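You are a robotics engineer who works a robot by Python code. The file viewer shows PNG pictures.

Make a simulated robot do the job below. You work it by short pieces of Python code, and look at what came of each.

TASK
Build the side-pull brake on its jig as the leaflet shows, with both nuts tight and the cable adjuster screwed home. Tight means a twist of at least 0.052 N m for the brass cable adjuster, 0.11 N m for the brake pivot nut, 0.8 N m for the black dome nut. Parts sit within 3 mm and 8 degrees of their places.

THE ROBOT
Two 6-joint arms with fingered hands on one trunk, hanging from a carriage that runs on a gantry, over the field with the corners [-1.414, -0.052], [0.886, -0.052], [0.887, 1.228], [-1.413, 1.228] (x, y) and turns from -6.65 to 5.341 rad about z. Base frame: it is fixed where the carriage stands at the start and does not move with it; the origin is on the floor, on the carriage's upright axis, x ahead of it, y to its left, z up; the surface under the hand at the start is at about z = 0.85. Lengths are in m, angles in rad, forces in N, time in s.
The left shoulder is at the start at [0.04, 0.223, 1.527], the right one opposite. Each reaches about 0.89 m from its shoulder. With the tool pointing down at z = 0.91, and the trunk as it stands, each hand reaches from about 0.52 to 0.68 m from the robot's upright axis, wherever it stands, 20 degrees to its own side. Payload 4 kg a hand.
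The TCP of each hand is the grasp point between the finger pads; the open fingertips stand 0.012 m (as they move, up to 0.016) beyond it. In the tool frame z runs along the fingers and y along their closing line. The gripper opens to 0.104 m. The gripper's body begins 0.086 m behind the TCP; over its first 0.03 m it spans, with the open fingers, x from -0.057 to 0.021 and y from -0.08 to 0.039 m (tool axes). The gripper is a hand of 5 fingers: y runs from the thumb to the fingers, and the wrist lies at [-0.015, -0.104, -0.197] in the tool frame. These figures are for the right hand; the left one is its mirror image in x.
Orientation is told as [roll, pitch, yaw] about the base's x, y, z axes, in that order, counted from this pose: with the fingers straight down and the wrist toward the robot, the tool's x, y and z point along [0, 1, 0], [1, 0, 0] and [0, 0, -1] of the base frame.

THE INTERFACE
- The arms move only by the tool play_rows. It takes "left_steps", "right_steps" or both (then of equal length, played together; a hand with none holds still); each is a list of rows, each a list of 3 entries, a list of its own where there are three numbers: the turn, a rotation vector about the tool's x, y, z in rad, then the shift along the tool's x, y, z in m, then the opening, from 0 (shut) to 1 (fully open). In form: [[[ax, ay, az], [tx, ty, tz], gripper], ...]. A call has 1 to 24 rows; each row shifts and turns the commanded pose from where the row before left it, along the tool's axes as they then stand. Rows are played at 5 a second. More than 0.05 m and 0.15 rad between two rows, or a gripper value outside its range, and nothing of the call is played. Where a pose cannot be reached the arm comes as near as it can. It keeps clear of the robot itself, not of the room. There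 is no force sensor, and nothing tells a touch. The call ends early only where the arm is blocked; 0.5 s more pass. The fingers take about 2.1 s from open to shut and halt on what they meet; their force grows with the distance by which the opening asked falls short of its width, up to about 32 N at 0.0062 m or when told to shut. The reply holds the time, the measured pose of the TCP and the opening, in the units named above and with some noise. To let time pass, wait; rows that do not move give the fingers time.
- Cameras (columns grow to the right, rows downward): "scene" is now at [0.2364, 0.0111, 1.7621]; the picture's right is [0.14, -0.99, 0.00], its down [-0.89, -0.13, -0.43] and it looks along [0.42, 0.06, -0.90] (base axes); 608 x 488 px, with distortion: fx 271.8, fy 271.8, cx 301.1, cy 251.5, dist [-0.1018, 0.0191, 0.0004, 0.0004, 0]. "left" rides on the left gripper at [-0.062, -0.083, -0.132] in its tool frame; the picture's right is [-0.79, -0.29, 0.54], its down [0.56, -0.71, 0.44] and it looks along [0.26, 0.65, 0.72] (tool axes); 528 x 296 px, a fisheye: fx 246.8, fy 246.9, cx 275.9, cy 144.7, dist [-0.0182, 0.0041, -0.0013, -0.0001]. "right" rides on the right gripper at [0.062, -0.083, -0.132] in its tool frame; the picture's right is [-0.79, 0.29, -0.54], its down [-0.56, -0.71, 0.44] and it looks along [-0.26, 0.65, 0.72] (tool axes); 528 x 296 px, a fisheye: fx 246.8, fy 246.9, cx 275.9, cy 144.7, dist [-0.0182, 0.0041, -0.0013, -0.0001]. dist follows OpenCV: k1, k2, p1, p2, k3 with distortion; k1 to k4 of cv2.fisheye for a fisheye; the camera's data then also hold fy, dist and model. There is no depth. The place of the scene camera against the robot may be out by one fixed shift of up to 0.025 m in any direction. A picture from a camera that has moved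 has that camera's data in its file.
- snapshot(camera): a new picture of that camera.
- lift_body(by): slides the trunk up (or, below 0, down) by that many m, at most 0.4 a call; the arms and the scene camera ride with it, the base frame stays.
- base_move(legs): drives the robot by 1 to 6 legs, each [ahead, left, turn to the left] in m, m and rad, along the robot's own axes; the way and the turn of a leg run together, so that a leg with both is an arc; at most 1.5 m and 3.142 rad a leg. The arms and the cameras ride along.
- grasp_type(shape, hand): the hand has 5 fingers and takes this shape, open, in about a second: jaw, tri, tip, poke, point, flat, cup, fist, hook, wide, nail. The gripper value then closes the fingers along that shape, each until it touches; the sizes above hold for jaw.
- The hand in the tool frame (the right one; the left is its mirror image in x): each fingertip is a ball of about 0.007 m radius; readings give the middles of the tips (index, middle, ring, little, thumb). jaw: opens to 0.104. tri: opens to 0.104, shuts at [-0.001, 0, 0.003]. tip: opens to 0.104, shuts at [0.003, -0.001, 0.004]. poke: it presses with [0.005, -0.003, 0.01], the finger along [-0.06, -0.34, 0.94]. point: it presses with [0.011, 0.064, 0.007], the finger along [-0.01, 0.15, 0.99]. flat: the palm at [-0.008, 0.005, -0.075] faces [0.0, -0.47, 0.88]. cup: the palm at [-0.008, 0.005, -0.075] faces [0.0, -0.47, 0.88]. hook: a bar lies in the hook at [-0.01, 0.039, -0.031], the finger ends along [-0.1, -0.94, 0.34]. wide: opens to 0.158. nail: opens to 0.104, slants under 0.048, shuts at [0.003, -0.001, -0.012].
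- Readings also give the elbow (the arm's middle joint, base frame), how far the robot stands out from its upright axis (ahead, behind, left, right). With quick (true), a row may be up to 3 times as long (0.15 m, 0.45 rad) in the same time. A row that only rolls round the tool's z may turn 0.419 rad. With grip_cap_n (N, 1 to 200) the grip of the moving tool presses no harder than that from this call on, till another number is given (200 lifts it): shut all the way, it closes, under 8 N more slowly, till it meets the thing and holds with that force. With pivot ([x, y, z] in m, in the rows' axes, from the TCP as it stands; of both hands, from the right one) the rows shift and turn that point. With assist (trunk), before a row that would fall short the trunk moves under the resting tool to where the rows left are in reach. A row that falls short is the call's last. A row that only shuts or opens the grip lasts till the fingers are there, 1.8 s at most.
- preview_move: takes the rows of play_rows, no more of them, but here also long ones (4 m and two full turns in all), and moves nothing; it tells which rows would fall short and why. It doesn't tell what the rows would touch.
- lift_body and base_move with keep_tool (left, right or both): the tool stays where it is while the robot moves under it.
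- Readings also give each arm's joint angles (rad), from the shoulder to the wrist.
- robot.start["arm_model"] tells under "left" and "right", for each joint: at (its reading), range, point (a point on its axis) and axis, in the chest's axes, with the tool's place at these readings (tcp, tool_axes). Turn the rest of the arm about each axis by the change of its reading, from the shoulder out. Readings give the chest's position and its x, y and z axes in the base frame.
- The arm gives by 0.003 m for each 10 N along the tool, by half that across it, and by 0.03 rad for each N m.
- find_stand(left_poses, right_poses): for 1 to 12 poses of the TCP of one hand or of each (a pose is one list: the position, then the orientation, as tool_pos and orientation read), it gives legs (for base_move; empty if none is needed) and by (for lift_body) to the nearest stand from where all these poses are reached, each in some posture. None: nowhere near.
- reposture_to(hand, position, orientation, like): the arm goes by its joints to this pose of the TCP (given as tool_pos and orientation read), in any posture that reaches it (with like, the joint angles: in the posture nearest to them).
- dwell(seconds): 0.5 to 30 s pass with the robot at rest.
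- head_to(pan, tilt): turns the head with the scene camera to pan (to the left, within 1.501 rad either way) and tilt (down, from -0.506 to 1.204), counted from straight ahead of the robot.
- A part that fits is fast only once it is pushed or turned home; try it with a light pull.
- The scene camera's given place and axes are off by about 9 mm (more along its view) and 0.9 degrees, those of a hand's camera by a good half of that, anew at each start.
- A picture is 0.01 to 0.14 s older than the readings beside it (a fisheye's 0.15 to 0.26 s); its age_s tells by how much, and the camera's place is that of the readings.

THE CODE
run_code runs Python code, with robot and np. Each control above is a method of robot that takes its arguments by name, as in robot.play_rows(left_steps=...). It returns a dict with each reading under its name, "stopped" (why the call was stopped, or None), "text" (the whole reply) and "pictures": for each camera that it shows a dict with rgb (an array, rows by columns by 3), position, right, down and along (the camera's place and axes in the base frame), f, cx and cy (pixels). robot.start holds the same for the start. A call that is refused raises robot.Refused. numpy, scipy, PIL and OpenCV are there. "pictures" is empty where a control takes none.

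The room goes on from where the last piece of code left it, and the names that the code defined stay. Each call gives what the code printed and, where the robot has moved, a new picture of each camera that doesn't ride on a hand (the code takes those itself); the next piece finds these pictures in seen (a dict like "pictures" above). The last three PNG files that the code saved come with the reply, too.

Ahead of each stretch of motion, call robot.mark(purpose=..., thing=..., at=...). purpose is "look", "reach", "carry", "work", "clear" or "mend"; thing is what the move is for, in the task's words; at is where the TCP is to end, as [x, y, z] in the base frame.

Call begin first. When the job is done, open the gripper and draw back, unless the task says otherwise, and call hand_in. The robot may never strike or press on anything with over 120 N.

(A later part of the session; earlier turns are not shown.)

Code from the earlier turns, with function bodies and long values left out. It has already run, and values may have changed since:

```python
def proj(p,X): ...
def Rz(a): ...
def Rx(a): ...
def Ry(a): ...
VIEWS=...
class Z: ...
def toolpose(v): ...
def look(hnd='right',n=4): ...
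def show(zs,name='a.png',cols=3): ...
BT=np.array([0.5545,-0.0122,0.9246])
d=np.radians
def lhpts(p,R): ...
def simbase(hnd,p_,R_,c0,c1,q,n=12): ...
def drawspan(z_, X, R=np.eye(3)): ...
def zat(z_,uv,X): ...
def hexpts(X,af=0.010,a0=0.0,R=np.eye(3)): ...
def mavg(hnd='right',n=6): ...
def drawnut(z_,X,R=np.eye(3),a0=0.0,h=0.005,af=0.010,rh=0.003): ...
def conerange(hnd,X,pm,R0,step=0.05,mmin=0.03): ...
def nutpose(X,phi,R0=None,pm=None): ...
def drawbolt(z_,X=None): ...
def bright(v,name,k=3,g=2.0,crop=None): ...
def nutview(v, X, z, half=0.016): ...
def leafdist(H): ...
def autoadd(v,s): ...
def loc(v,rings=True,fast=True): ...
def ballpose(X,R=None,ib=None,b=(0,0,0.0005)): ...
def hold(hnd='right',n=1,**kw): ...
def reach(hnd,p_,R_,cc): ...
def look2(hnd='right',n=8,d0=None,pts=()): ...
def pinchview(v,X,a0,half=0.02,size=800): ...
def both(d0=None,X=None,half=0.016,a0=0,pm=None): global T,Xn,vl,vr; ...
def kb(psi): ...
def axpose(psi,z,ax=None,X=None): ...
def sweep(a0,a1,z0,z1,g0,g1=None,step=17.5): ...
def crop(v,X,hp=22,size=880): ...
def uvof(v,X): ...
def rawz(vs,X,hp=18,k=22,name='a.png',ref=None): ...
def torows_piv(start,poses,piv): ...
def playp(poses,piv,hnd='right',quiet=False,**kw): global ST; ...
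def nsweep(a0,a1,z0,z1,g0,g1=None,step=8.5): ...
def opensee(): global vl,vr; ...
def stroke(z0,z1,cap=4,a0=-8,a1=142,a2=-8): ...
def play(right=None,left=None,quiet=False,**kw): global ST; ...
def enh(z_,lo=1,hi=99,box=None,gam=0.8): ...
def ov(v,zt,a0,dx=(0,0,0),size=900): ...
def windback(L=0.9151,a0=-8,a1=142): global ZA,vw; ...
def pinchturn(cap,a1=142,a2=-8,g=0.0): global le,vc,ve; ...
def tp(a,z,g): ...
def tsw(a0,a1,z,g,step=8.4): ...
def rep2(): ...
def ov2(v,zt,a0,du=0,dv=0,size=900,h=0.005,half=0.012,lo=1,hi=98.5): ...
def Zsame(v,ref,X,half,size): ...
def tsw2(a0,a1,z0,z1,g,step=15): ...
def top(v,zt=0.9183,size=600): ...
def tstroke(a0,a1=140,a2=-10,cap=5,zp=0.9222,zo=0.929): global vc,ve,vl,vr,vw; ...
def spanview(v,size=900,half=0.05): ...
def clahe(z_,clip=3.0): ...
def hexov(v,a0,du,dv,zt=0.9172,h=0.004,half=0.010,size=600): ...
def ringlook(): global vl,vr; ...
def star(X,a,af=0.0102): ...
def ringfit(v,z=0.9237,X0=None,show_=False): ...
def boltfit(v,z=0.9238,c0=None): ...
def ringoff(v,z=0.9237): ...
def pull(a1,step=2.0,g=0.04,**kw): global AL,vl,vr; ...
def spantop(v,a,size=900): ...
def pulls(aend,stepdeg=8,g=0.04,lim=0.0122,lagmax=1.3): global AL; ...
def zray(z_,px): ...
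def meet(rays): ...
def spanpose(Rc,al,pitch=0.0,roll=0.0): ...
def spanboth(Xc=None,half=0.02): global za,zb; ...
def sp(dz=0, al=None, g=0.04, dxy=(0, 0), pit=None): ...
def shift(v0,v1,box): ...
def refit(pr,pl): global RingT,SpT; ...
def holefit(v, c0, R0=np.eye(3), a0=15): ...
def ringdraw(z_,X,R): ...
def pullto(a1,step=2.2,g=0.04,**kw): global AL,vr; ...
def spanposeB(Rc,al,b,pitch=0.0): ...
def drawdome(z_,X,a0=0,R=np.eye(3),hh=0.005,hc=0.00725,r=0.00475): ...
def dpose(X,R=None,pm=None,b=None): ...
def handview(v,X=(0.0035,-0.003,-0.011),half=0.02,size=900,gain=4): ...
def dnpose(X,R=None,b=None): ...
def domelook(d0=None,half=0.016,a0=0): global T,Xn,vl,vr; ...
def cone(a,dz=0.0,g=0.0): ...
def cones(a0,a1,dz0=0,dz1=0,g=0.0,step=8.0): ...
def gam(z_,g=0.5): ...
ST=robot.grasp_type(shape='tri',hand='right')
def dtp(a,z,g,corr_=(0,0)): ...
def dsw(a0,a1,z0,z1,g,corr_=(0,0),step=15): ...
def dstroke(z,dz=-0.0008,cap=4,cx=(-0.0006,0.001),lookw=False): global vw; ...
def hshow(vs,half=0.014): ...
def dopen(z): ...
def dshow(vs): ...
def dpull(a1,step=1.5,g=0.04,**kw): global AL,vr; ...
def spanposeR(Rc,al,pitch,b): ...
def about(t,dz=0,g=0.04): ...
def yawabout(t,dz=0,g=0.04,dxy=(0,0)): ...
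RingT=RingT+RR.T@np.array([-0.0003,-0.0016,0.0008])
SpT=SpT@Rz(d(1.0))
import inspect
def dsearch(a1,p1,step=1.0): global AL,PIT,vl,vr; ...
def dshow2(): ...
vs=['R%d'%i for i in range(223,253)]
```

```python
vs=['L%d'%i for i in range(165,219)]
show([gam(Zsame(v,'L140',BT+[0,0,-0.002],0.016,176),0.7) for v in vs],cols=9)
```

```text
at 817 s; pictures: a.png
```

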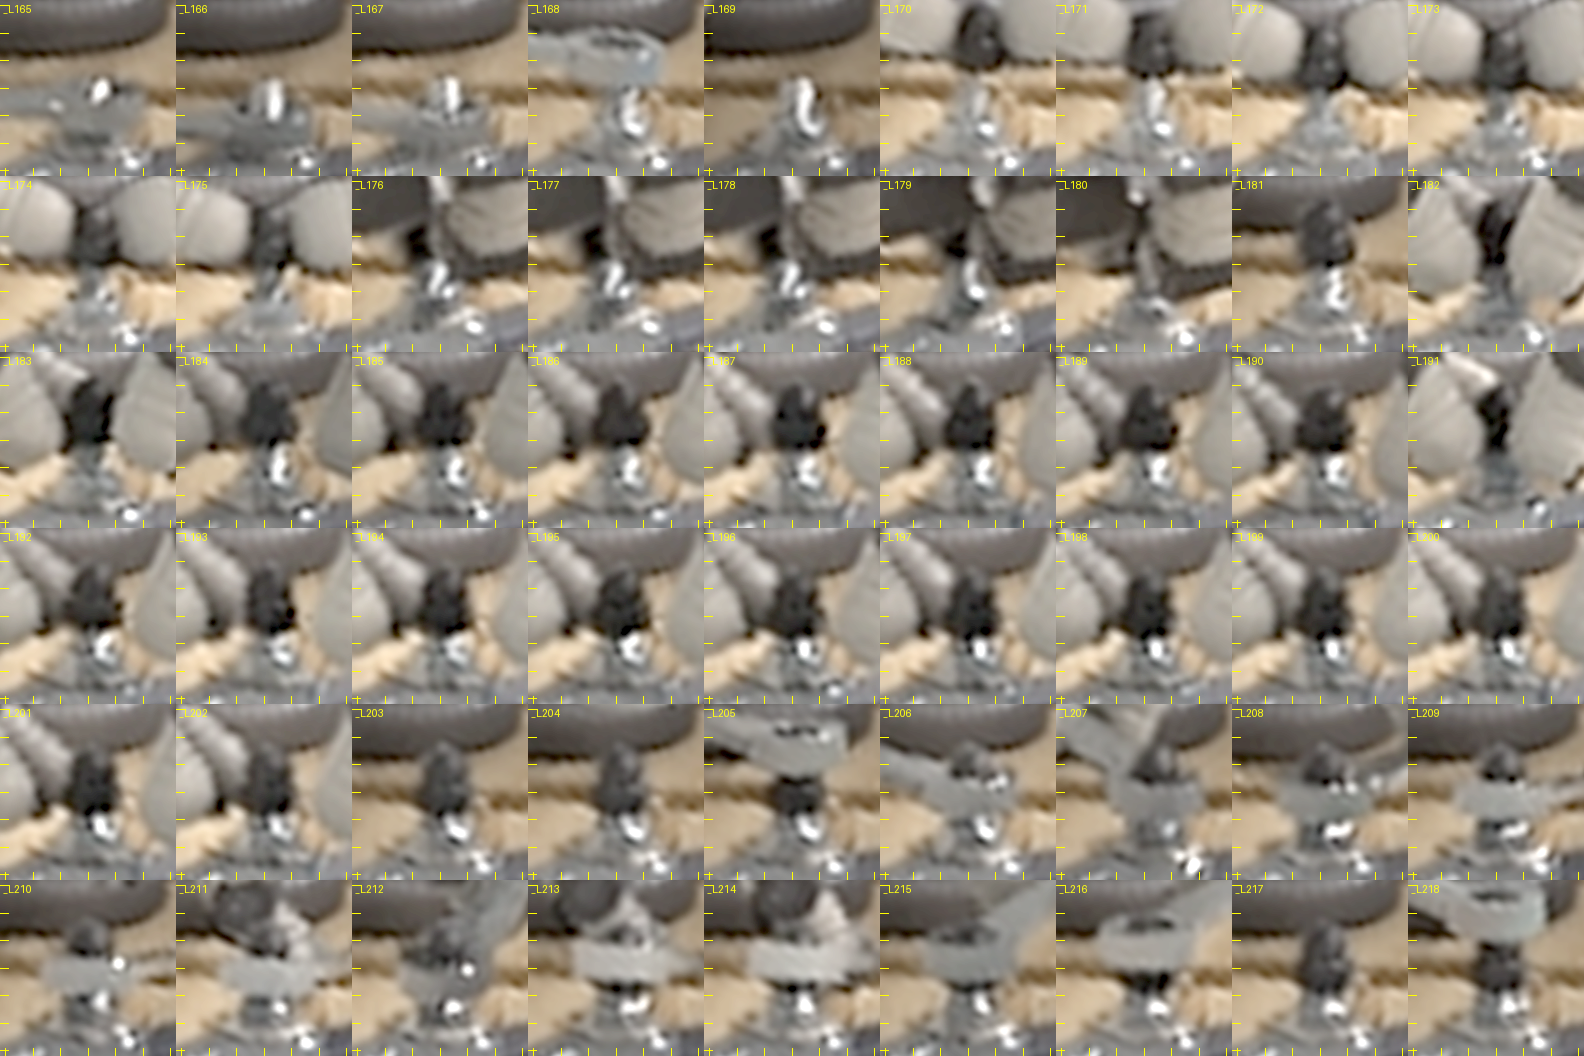

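```python
zs=[]
for v in ('R223','R224'):
    z_=enh(Z(v,[BT[0],BT[1],0.918],0.012,'side',800),0.5,99.8);zs.append(z_)
for v in ('R223','R224'):
    z_=Z(v,[BT[0],BT[1],0.918],0.012,'side',800)
    for zz,r_,c_ in ((0.913,0.009,(255,0,0)),(0.9246,0.003,(0,255,255)),(0.9198,0.003,(255,255,0))):z_.circ([BT[0],BT[1],zz],r_,col=c_)
    z_.line(hexpts(np.array([BT[0],BT[1],0.913]),0.010,d(49)),(255,0,255));z_.line(hexpts(np.array([BT[0],BT[1],0.918]),0.010,d(49)),(0,255,0))
    zs.append(z_)
show(zs,cols=2)
```

```text
at 817 s; pictures: a.png
```

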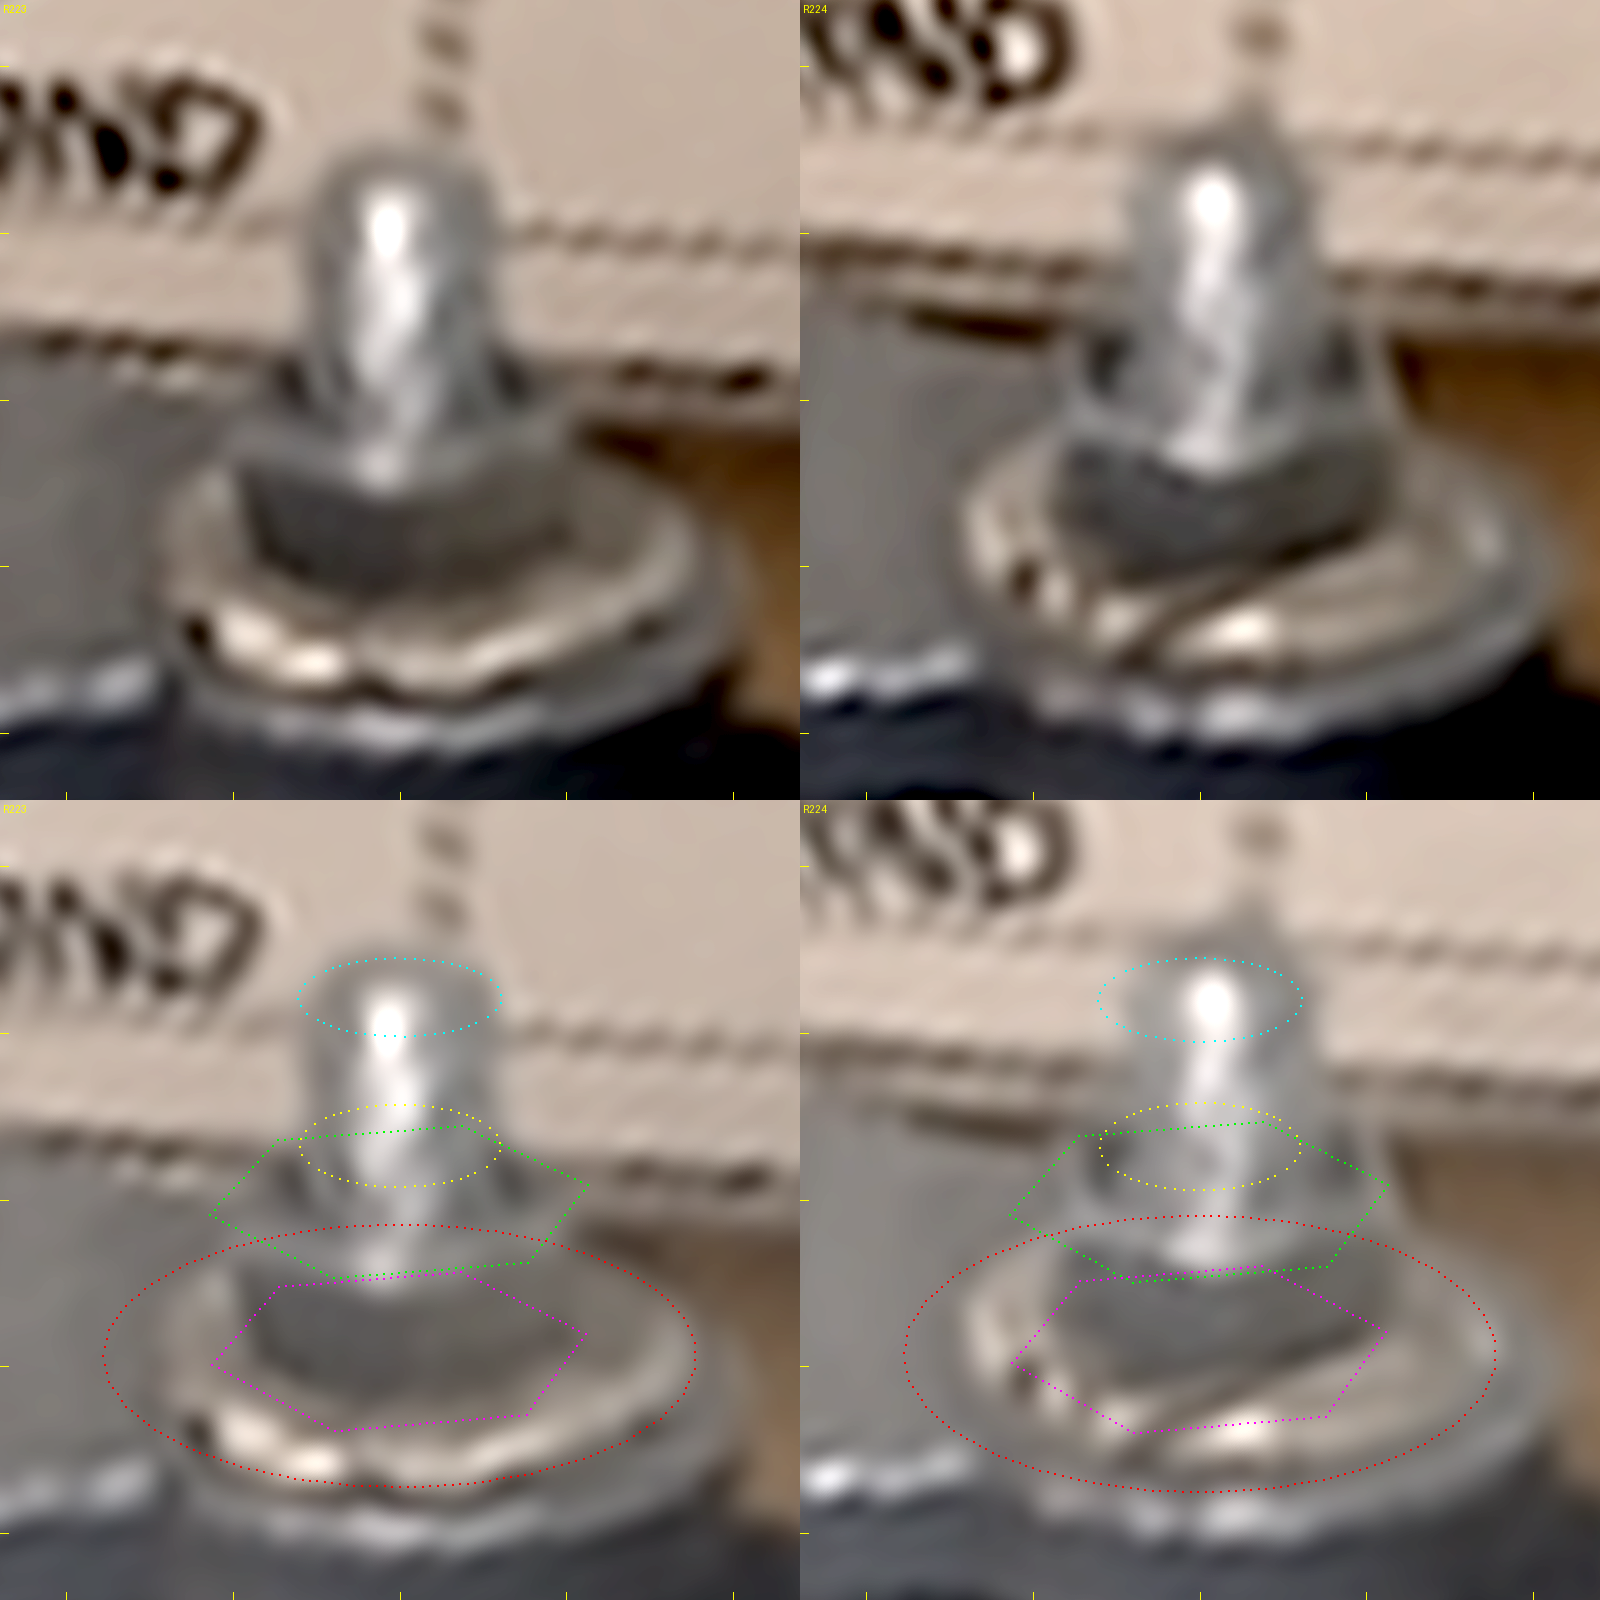

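```python
vs=[]
for i in range(1,120):
    v='R%d'%i
    if v not in VIEWS:continue
    cam,p=VIEWS[v];X=np.array([BT[0],BT[1],0.89]);dd=np.linalg.norm(np.array(p['position'])-X)
    uv=proj(p,X[None])[0] if True else None
    if dd<0.26 and 20<uv[0]<508 and 10<uv[1]<286:vs.append(v)
print(len(vs),vs)
show([gam(Z(v,[BT[0],BT[1]+0.005,0.89],0.035,'side',265),0.7) for v in vs[:36]],cols=6)
```

```text
Traceback (most recent call last):
  File "code397", line 7, in <module>
    if dd<0.26 and 20<uv[0]<508 and 10<uv[1]<286:vs.append(v)
                      ~~^^^
IndexError: invalid index to scalar variable.
at 817 s; pictures: none, as the robot has not moved
```

```python
vs=[]
for i in range(1,120):
    v='R%d'%i
    if v not in VIEWS:continue
    cam,p=VIEWS[v];X=np.array([BT[0],BT[1],0.89]);dd=np.linalg.norm(np.array(p['position'])-X)
    uv=np.array(proj(p,X[None])).ravel()
    if dd<0.28 and 20<uv[0]<508 and 10<uv[1]<286:vs.append(v)
print(len(vs),vs)
show([gam(Z(v,[BT[0],BT[1]+0.005,0.89],0.035,'side',265),0.7) for v in vs[:36]],cols=6)
```

```text
57 ['R5', 'R6', 'R7', 'R8', 'R9', 'R10', 'R11', 'R12', 'R13', 'R14', 'R15', 'R16', 'R17', 'R18', 'R19', 'R20', 'R21', 'R22', 'R23', 'R24', 'R25', 'R26', 'R27', 'R28', 'R29', 'R30', 'R35', 'R36', 'R37', 'R83', 'R84', 'R88', 'R89', 'R90', 'R91', 'R92', 'R93', 'R94', 'R95', 'R96', 'R97', 'R98', 'R99', 'R100', 'R101', 'R102', 'R103', 'R104', 'R105', 'R106', 'R107', 'R108', 'R109', 'R110', 'R111', 'R112', 'R113']
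at 817 s; pictures: a.png
```

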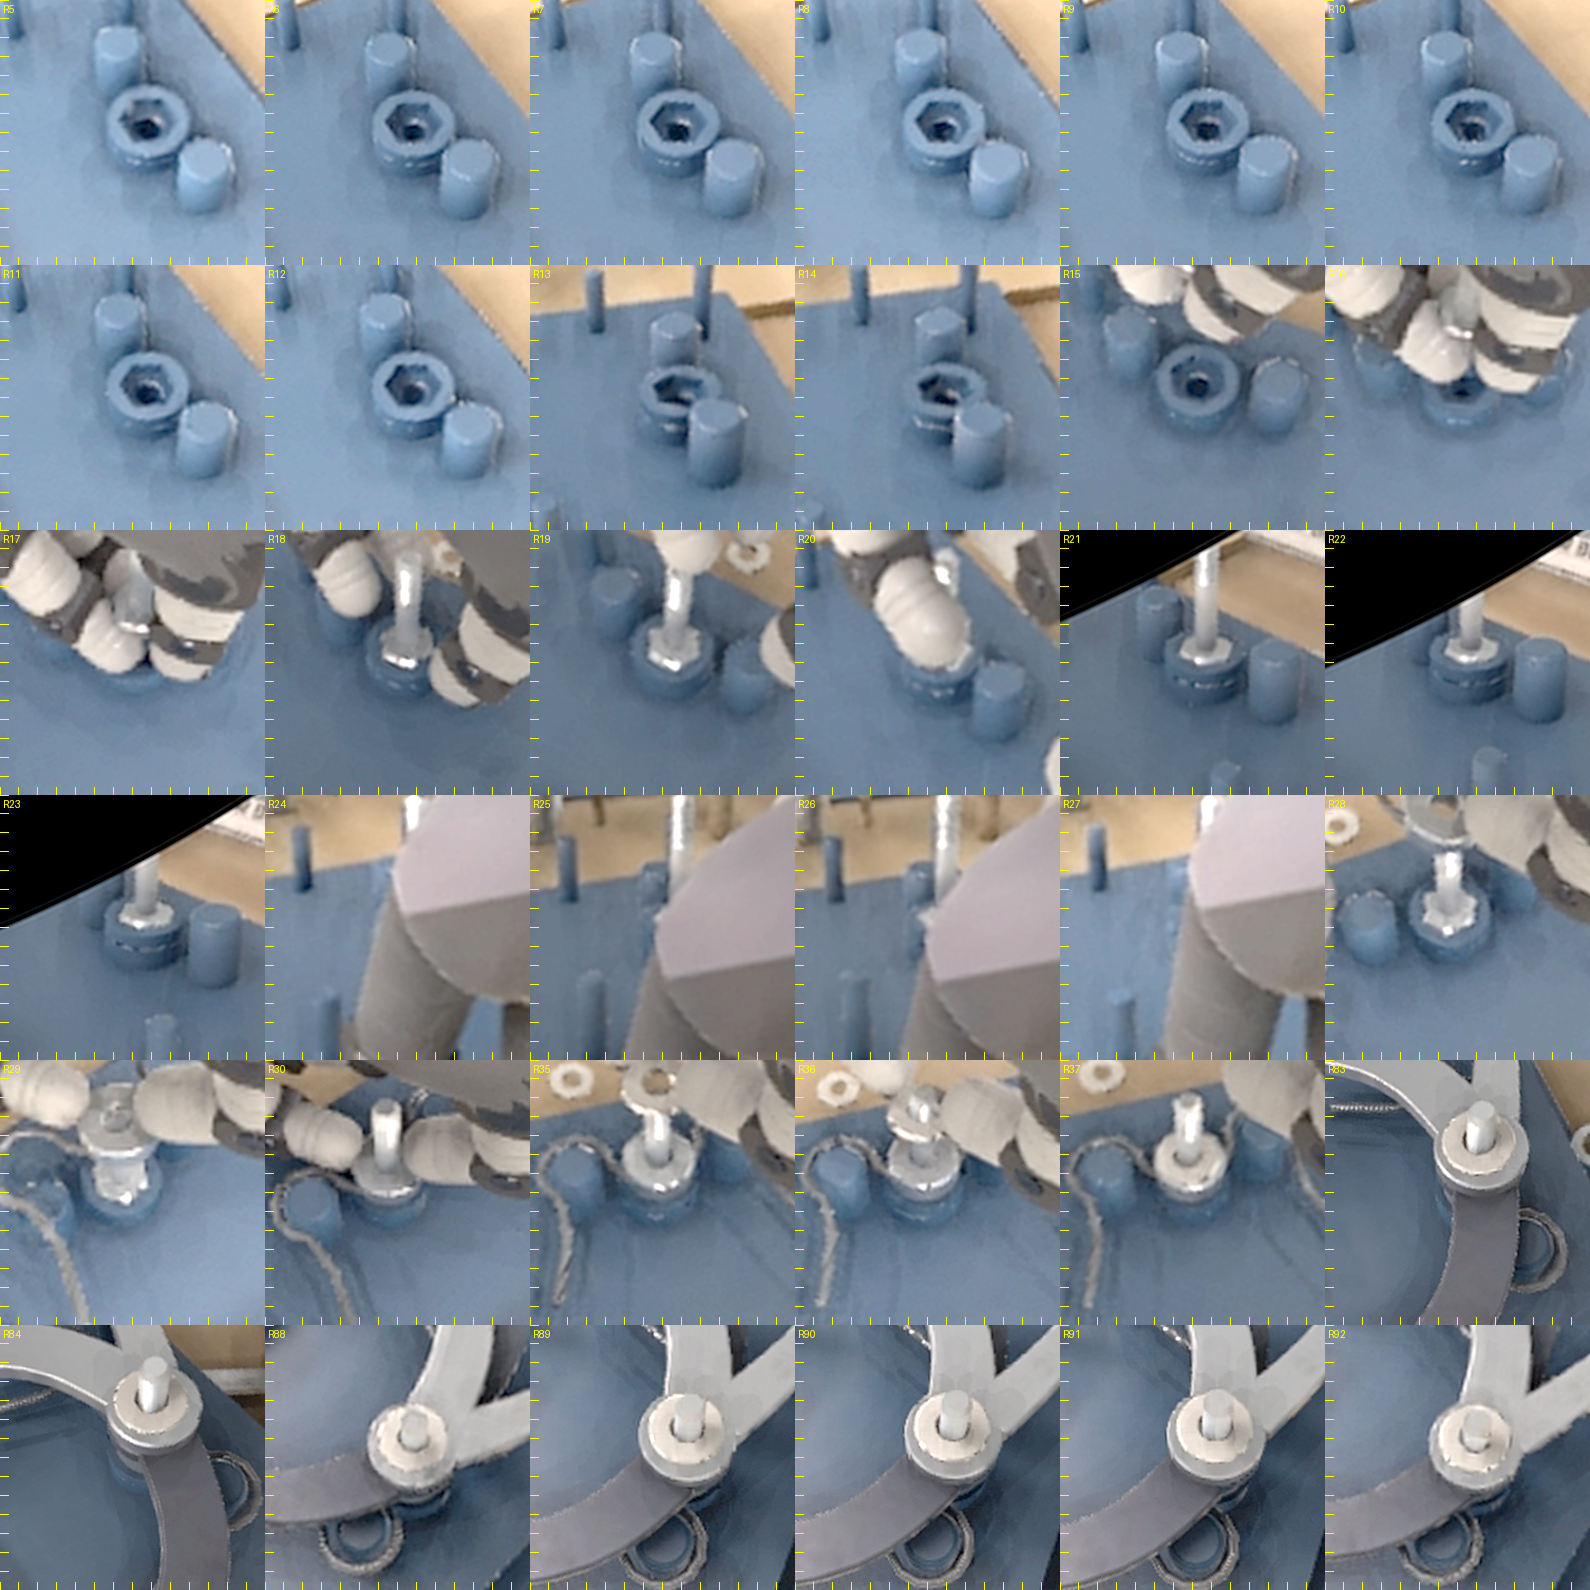

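```python
zs=[]
for v in ('R237','R248','R252','R281'):
    zs.append(enh(Z(v,[BT[0],BT[1],0.918],0.012,'side',400),0.5,99.5))
for v in ('R237','R248','R252','R281'):
    zs.append(gam(Z(v,[BT[0],BT[1],0.922],0.012,'side',400),0.5))
for v in ('R253','R282','R283','R280'):
    zs.append(enh(Z(v,[BT[0],BT[1],0.918],0.012,'side',400),0.5,99.5))
for v in ('R284','R289','R292','R298'):
    zs.append(enh(Z(v,[BT[0],BT[1],0.918],0.012,'side',400),0.5,99.5))
show(zs,cols=4)
for v in ('R237','R248','R252','R281','R253','R282','R283','R280','R284','R289','R292','R298'):
    c_=np.array(VIEWS[v][1]['position'])-BT;print(v,'az %.0f el %.0f dist %.3f'%(np.degrees(np.arctan2(c_[1],c_[0])),np.degrees(np.arctan2(c_[2],np.hypot(*c_[:2]))),np.linalg.norm(c_)))
```

```text
R237 az 68 el 56 dist 0.189
R248 az 49 el 57 dist 0.197
R252 az 147 el 59 dist 0.178
R281 az 89 el 60 dist 0.181
R253 az 149 el 58 dist 0.167
R282 az 145 el 58 dist 0.169
R283 az 145 el 58 dist 0.169
R280 az 84 el 56 dist 0.164
R284 az 144 el 57 dist 0.162
R289 az 130 el 57 dist 0.162
R292 az 117 el 56 dist 0.161
R298 az 112 el 56 dist 0.160
at 817 s; pictures: a.png
```

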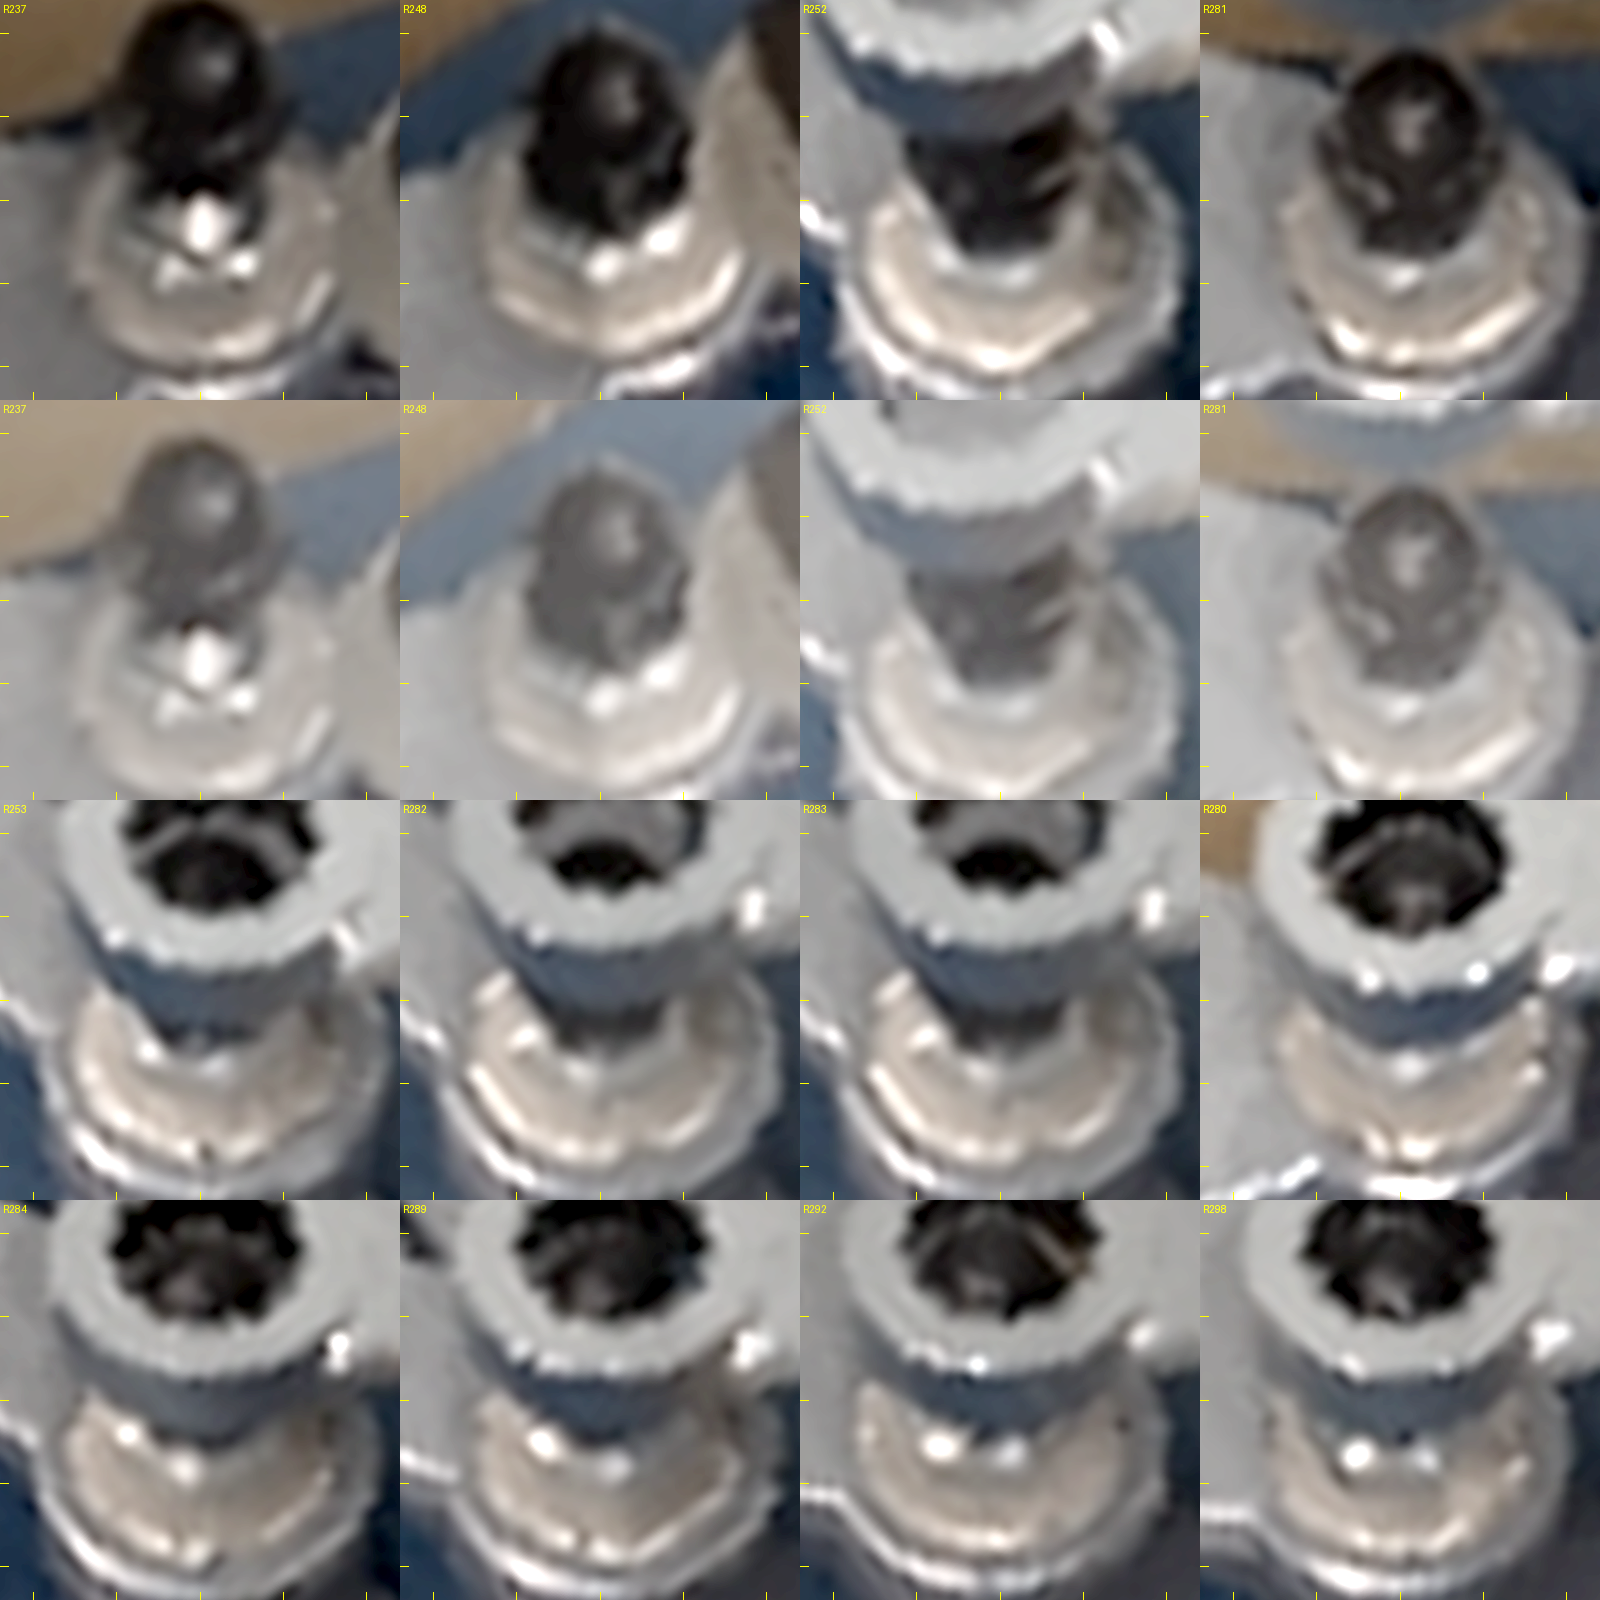

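```python
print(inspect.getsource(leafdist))
X=np.array([0.52,-0.19,0.93]);c=[]
for v,(cam,p) in VIEWS.items():
    if v.startswith('_'):continue
    try:
        uv=np.array(proj(p,X[None])).ravel();e=X-np.array(p['position']);dd=np.linalg.norm(e)
        if 60<uv[0]<470 and 40<uv[1]<256 and e@np.array(p['along'])>0:c.append((dd/max(0.2,abs(e@np.array([0,0.94,0.34]))/dd),v))
    except Exception as ex:pass
c.sort();print([(round(a,3),b) for a,b in c[:30]])
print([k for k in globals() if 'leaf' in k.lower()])
```

```text
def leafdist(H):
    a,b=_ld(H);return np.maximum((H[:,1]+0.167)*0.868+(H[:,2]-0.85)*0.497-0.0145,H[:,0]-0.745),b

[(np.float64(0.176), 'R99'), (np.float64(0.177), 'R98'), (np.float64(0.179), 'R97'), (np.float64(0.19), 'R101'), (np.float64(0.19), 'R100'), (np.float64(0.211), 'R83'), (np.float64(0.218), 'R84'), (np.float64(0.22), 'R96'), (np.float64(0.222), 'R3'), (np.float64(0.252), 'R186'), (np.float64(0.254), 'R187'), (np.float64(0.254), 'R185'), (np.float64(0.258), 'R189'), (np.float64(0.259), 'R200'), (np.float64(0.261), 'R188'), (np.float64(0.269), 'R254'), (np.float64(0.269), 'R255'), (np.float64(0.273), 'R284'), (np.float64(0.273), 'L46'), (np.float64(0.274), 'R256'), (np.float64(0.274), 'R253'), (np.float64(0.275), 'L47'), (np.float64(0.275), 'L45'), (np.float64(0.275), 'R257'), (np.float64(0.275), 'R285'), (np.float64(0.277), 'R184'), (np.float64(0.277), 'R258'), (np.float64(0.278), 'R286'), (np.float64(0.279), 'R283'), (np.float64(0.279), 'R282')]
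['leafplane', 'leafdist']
at 817 s; pictures: none, as the robot has not moved
```

```python
from PIL import Image
ims=[]
for v in ('R3','R186','L46','R223'):
    im=np.array(VIEWS[v][1]['rgb']).astype(np.float32);im=np.clip(im,0,255).astype(np.uint8)
    ims.append(np.array(Image.fromarray(im).resize((792,444),Image.LANCZOS)))
Image.fromarray(np.vstack([np.hstack(ims[:2]),np.hstack(ims[2:])])).save('a.png')
```

```text
at 817 s; pictures: a.png
```

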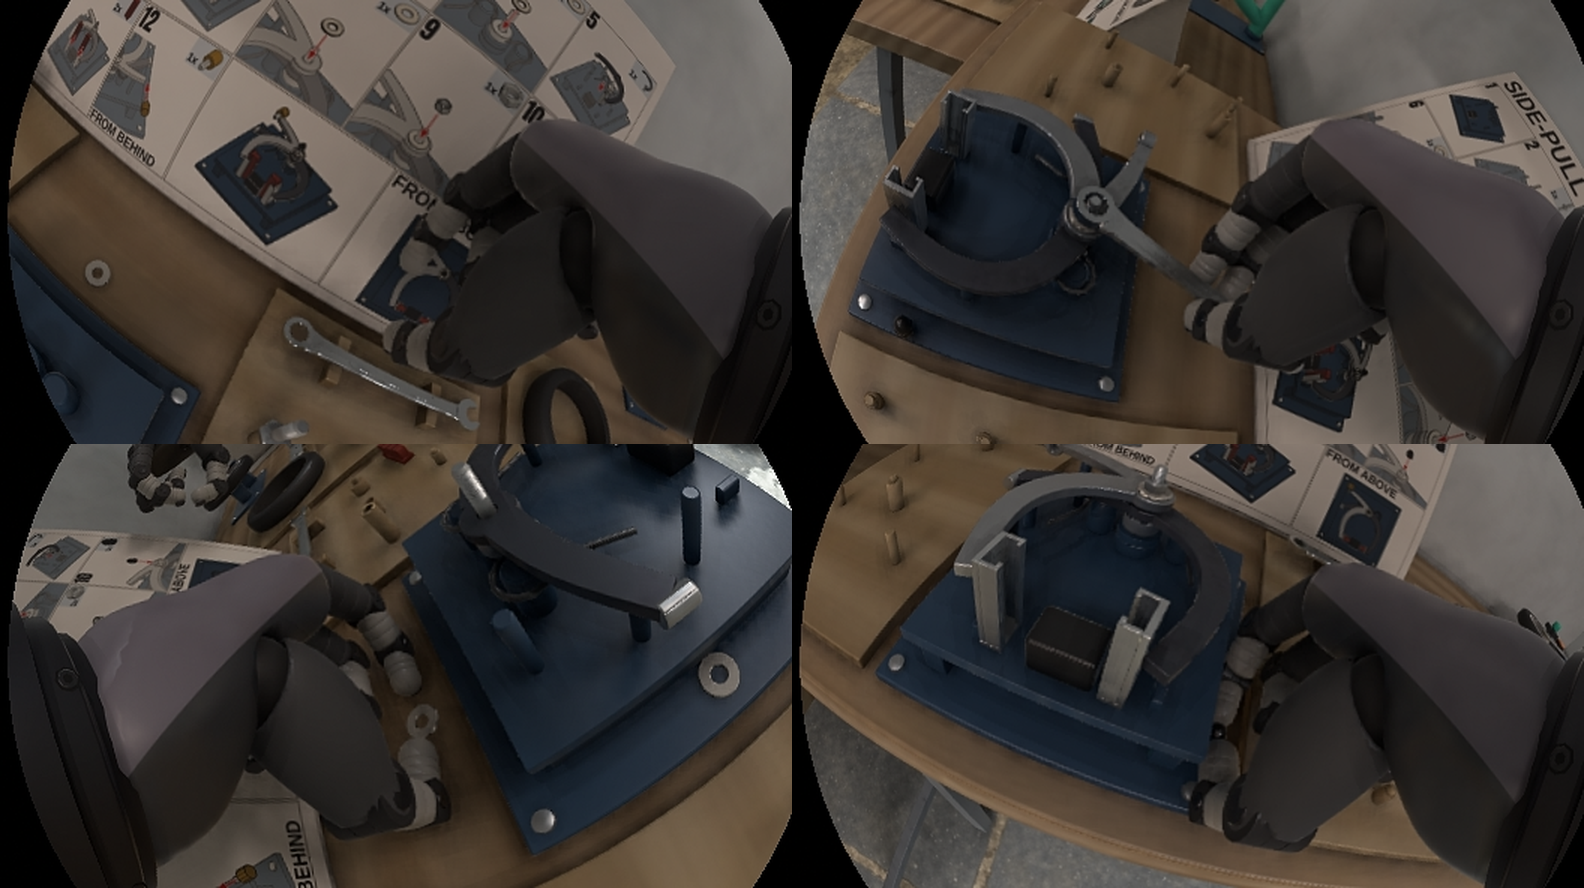

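```python
robot.mark(purpose='look',thing='black dome nut',at=[float(x) for x in sp(0.026)[0]])
play(right=[sp(z) for z in (0.002,0.005,0.008,0.012,0.018,0.024,0.028,0.028,0.028)],quiet=True)
vl=look('left',12);vr=look2(n=16)
print(ST['right_fingertips'],ST['right_width'])
c_=np.array(VIEWS[vr][1]['position'])-BT;print('az %.0f el %.0f dist %.3f'%(np.degrees(np.arctan2(c_[1],c_[0])),np.degrees(np.arctan2(c_[2],np.hypot(*c_[:2]))),np.linalg.norm(c_)))
show([enh(Z(vr,[BT[0],BT[1],0.922],0.012,'side',530),0.5,99.5),gam(Z(vr,[BT[0],BT[1],0.922],0.012,'side',530),0.5),gam(Z('R281',[BT[0],BT[1],0.922],0.012,'side',530),0.5),gam(Z(vr,[BT[0],BT[1],0.922],0.012,'top',530),0.5),gam(Z('R281',[BT[0],BT[1],0.922],0.012,'top',530),0.5),gam(Zsame(vl,'L140',BT+[0,0,0.008],0.024,530),0.7)],cols=3)
```

```text
R299 ['scr_br', 'scr_fl', 'scr_fr'] delta [-0.1  0.   0.5  0.2 -0.4 -0.7] tool-cmd [ 4.4 -0.4  1.2] [-3.1  1.6 -0.2]
[[0.0056, 0.0092, 0.0027], [-0.0101, 0.0087, 0.0038], [-0.0267, -0.0046, -0.0663], [-0.0431, -0.0059, -0.0703], [-0.0004, -0.0103, 0.0031]] 0.0077
az 113 el 60 dist 0.183
at 818 s; pictures: scene, a.png
```

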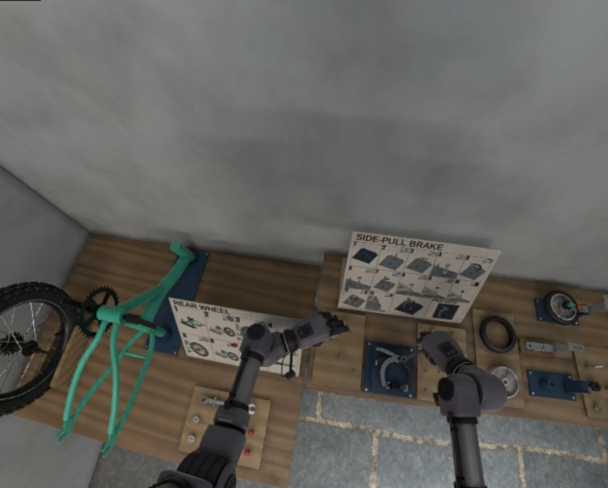

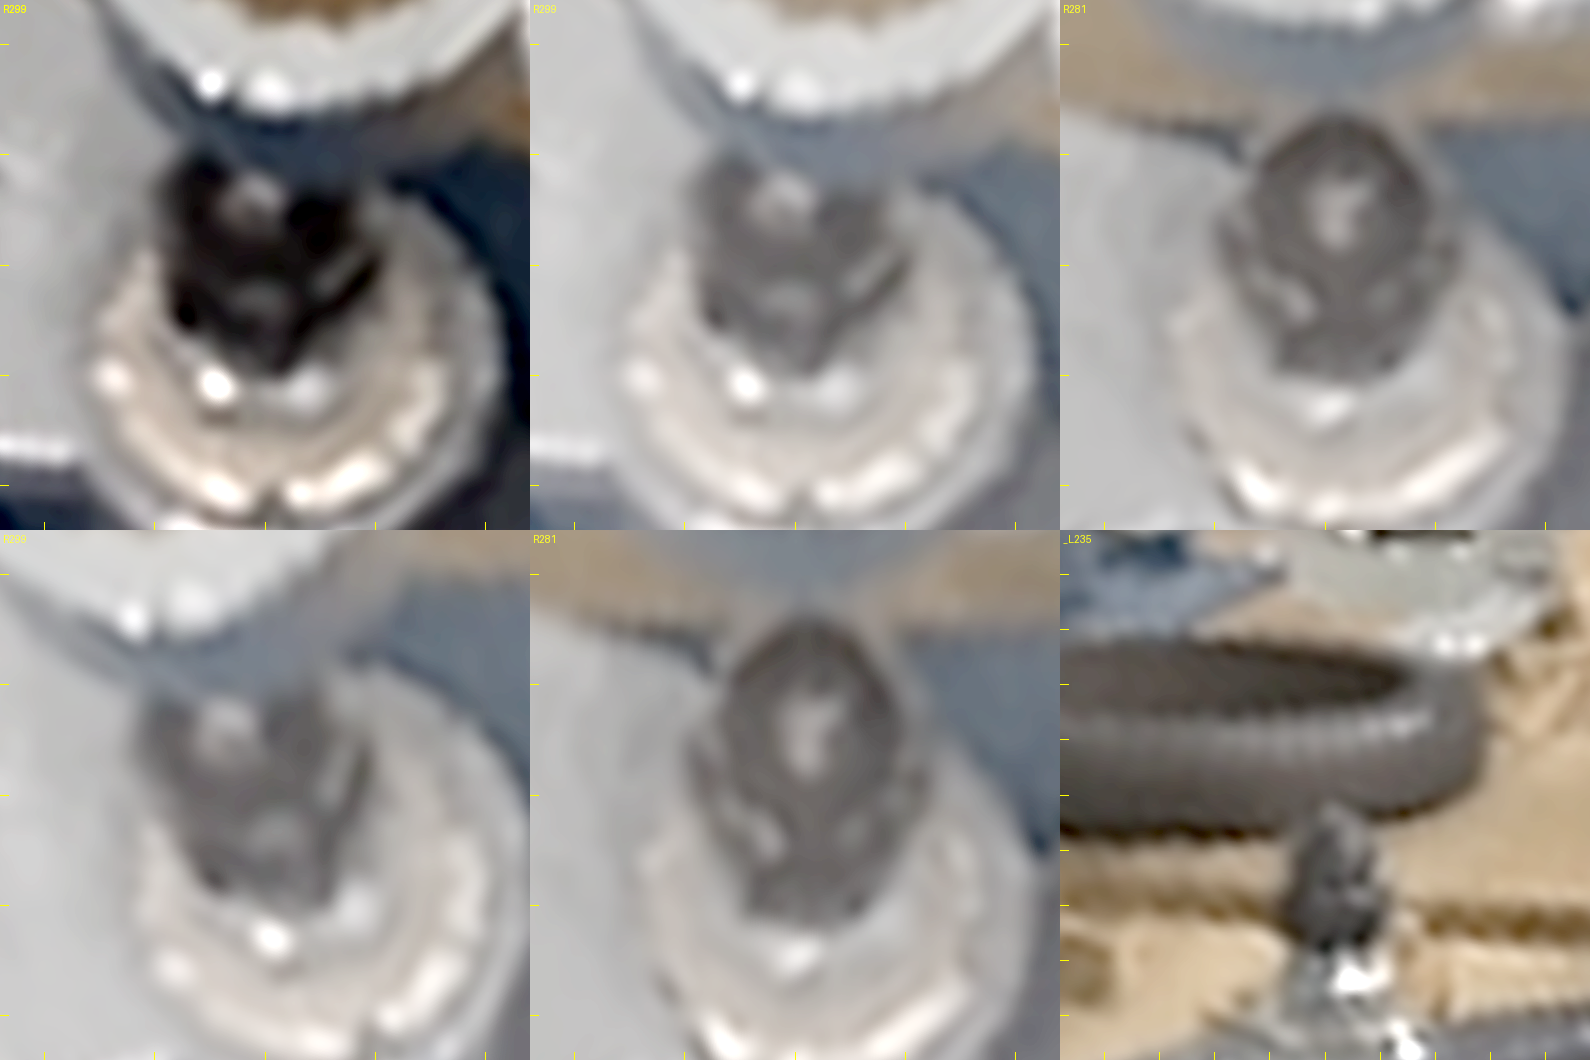

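```python
pp,RR=toolpose(vr);Xr=pp+RR@RingT;Rs=RR@SpT;print(Xr,Rs.round(3))
def spanadj(pitch=0,yaw=0,roll=0,sh=(0,0,0),piv=(-0.0646,0,0)):
    # turn about the grip (spanner axes), shift in spanner axes
    Q=Rz(yaw)@Ry(pitch)@Rx(roll);piv=np.array(piv)
    return RingT+SpT@(piv-Q@piv+np.array(sh)),SpT@Q
rt,st=spanadj(pitch=d(-4.8))
Xr=pp+RR@rt;Rs=RR@st;print(Xr,Rs.round(3))
show([drawspan(gam(Z(vr,Xr+Rs@[-0.03,0,0],0.045,'side',800),0.8),Xr,Rs),drawspan(gam(Z(vr,Xr,0.015,'side',800),0.8),Xr,Rs),drawspan(gam(Zsame(vl,'L140',Xr+Rs@[-0.03,0,0],0.045,800),0.8),Xr,Rs),drawspan(gam(Zsame(vl,'L140',Xr,0.015,800),0.8),Xr,Rs)],cols=2)
```

```text
[ 0.5537 -0.0126  0.951 ] [[ 0.876 -0.477  0.068]
 [ 0.476  0.879  0.032]
 [-0.075  0.004  0.997]]
[ 0.5539 -0.0125  0.9564] [[ 0.879 -0.477 -0.006]
 [ 0.477  0.879 -0.008]
 [ 0.009  0.004  1.   ]]
at 818 s; pictures: a.png
```

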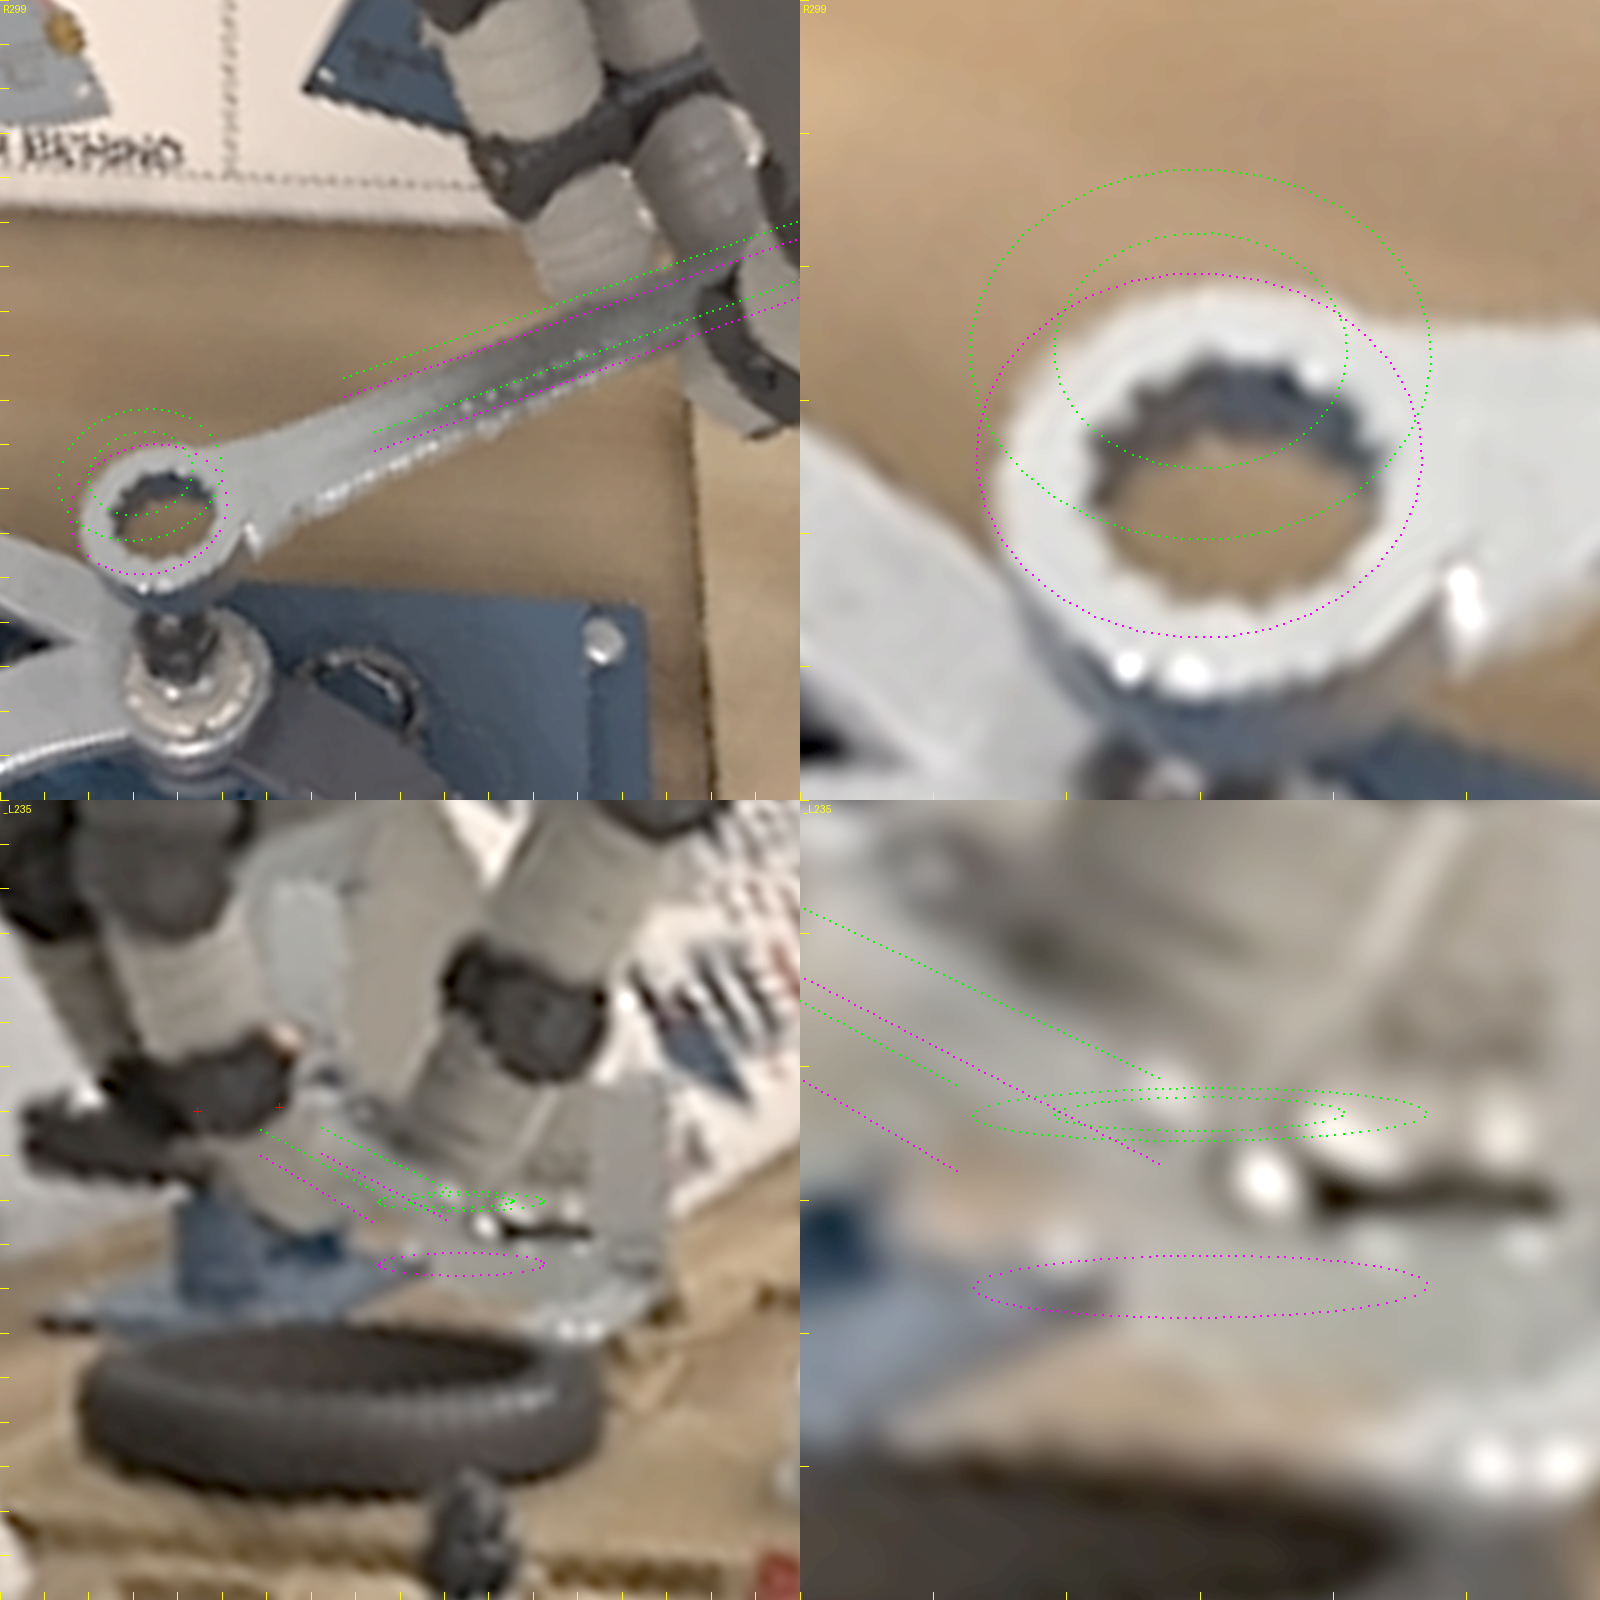

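```python
zs=[];BL=BT+np.array([-np.sin(d(15)),np.cos(d(15)),0])*0.0009
vs=('L169','L181','L204','L235')
for v in vs:zs.append(gam(Zsame(v,'L140',[BL[0],BL[1],0.922],0.012,400),0.6))
for v in vs:
    z_=gam(Zsame(v,'L140',[BL[0],BL[1],0.922],0.012,400),0.6)
    z_.line(hexpts(np.array([BL[0],BL[1],0.9132]),0.010,d(19-30)),(255,0,255));z_.line(hexpts(np.array([BL[0],BL[1],0.918]),0.010,d(19-30)),(255,255,0))
    if v=='L169':z_.circ([BL[0],BL[1],0.9246],0.003,col=(0,255,255))
    else:drawdome(z_,[BL[0],BL[1],0.9237 if v=='L181' else 0.9198],d(55-30))
    zs.append(z_)
for v in ('L206','L207','L208','L209'):zs.append(gam(Zsame(v,'L140',[BL[0],BL[1],0.922],0.012,400),0.8))
for v in ('L206','L207','L208','L209'):
    z_=gam(Zsame(v,'L140',[BL[0],BL[1],0.922],0.012,400),0.8)
    z_.line(hexpts(np.array([BL[0],BL[1],0.918]),0.010,d(19-30)),(255,255,0));z_.circ([BL[0],BL[1],0.9195],0.0085,col=(255,0,255));z_.circ([BL[0],BL[1],0.926],0.0085,col=(0,255,0));zs.append(z_)
show(zs,cols=4)
```

```text
at 818 s; pictures: a.png
```

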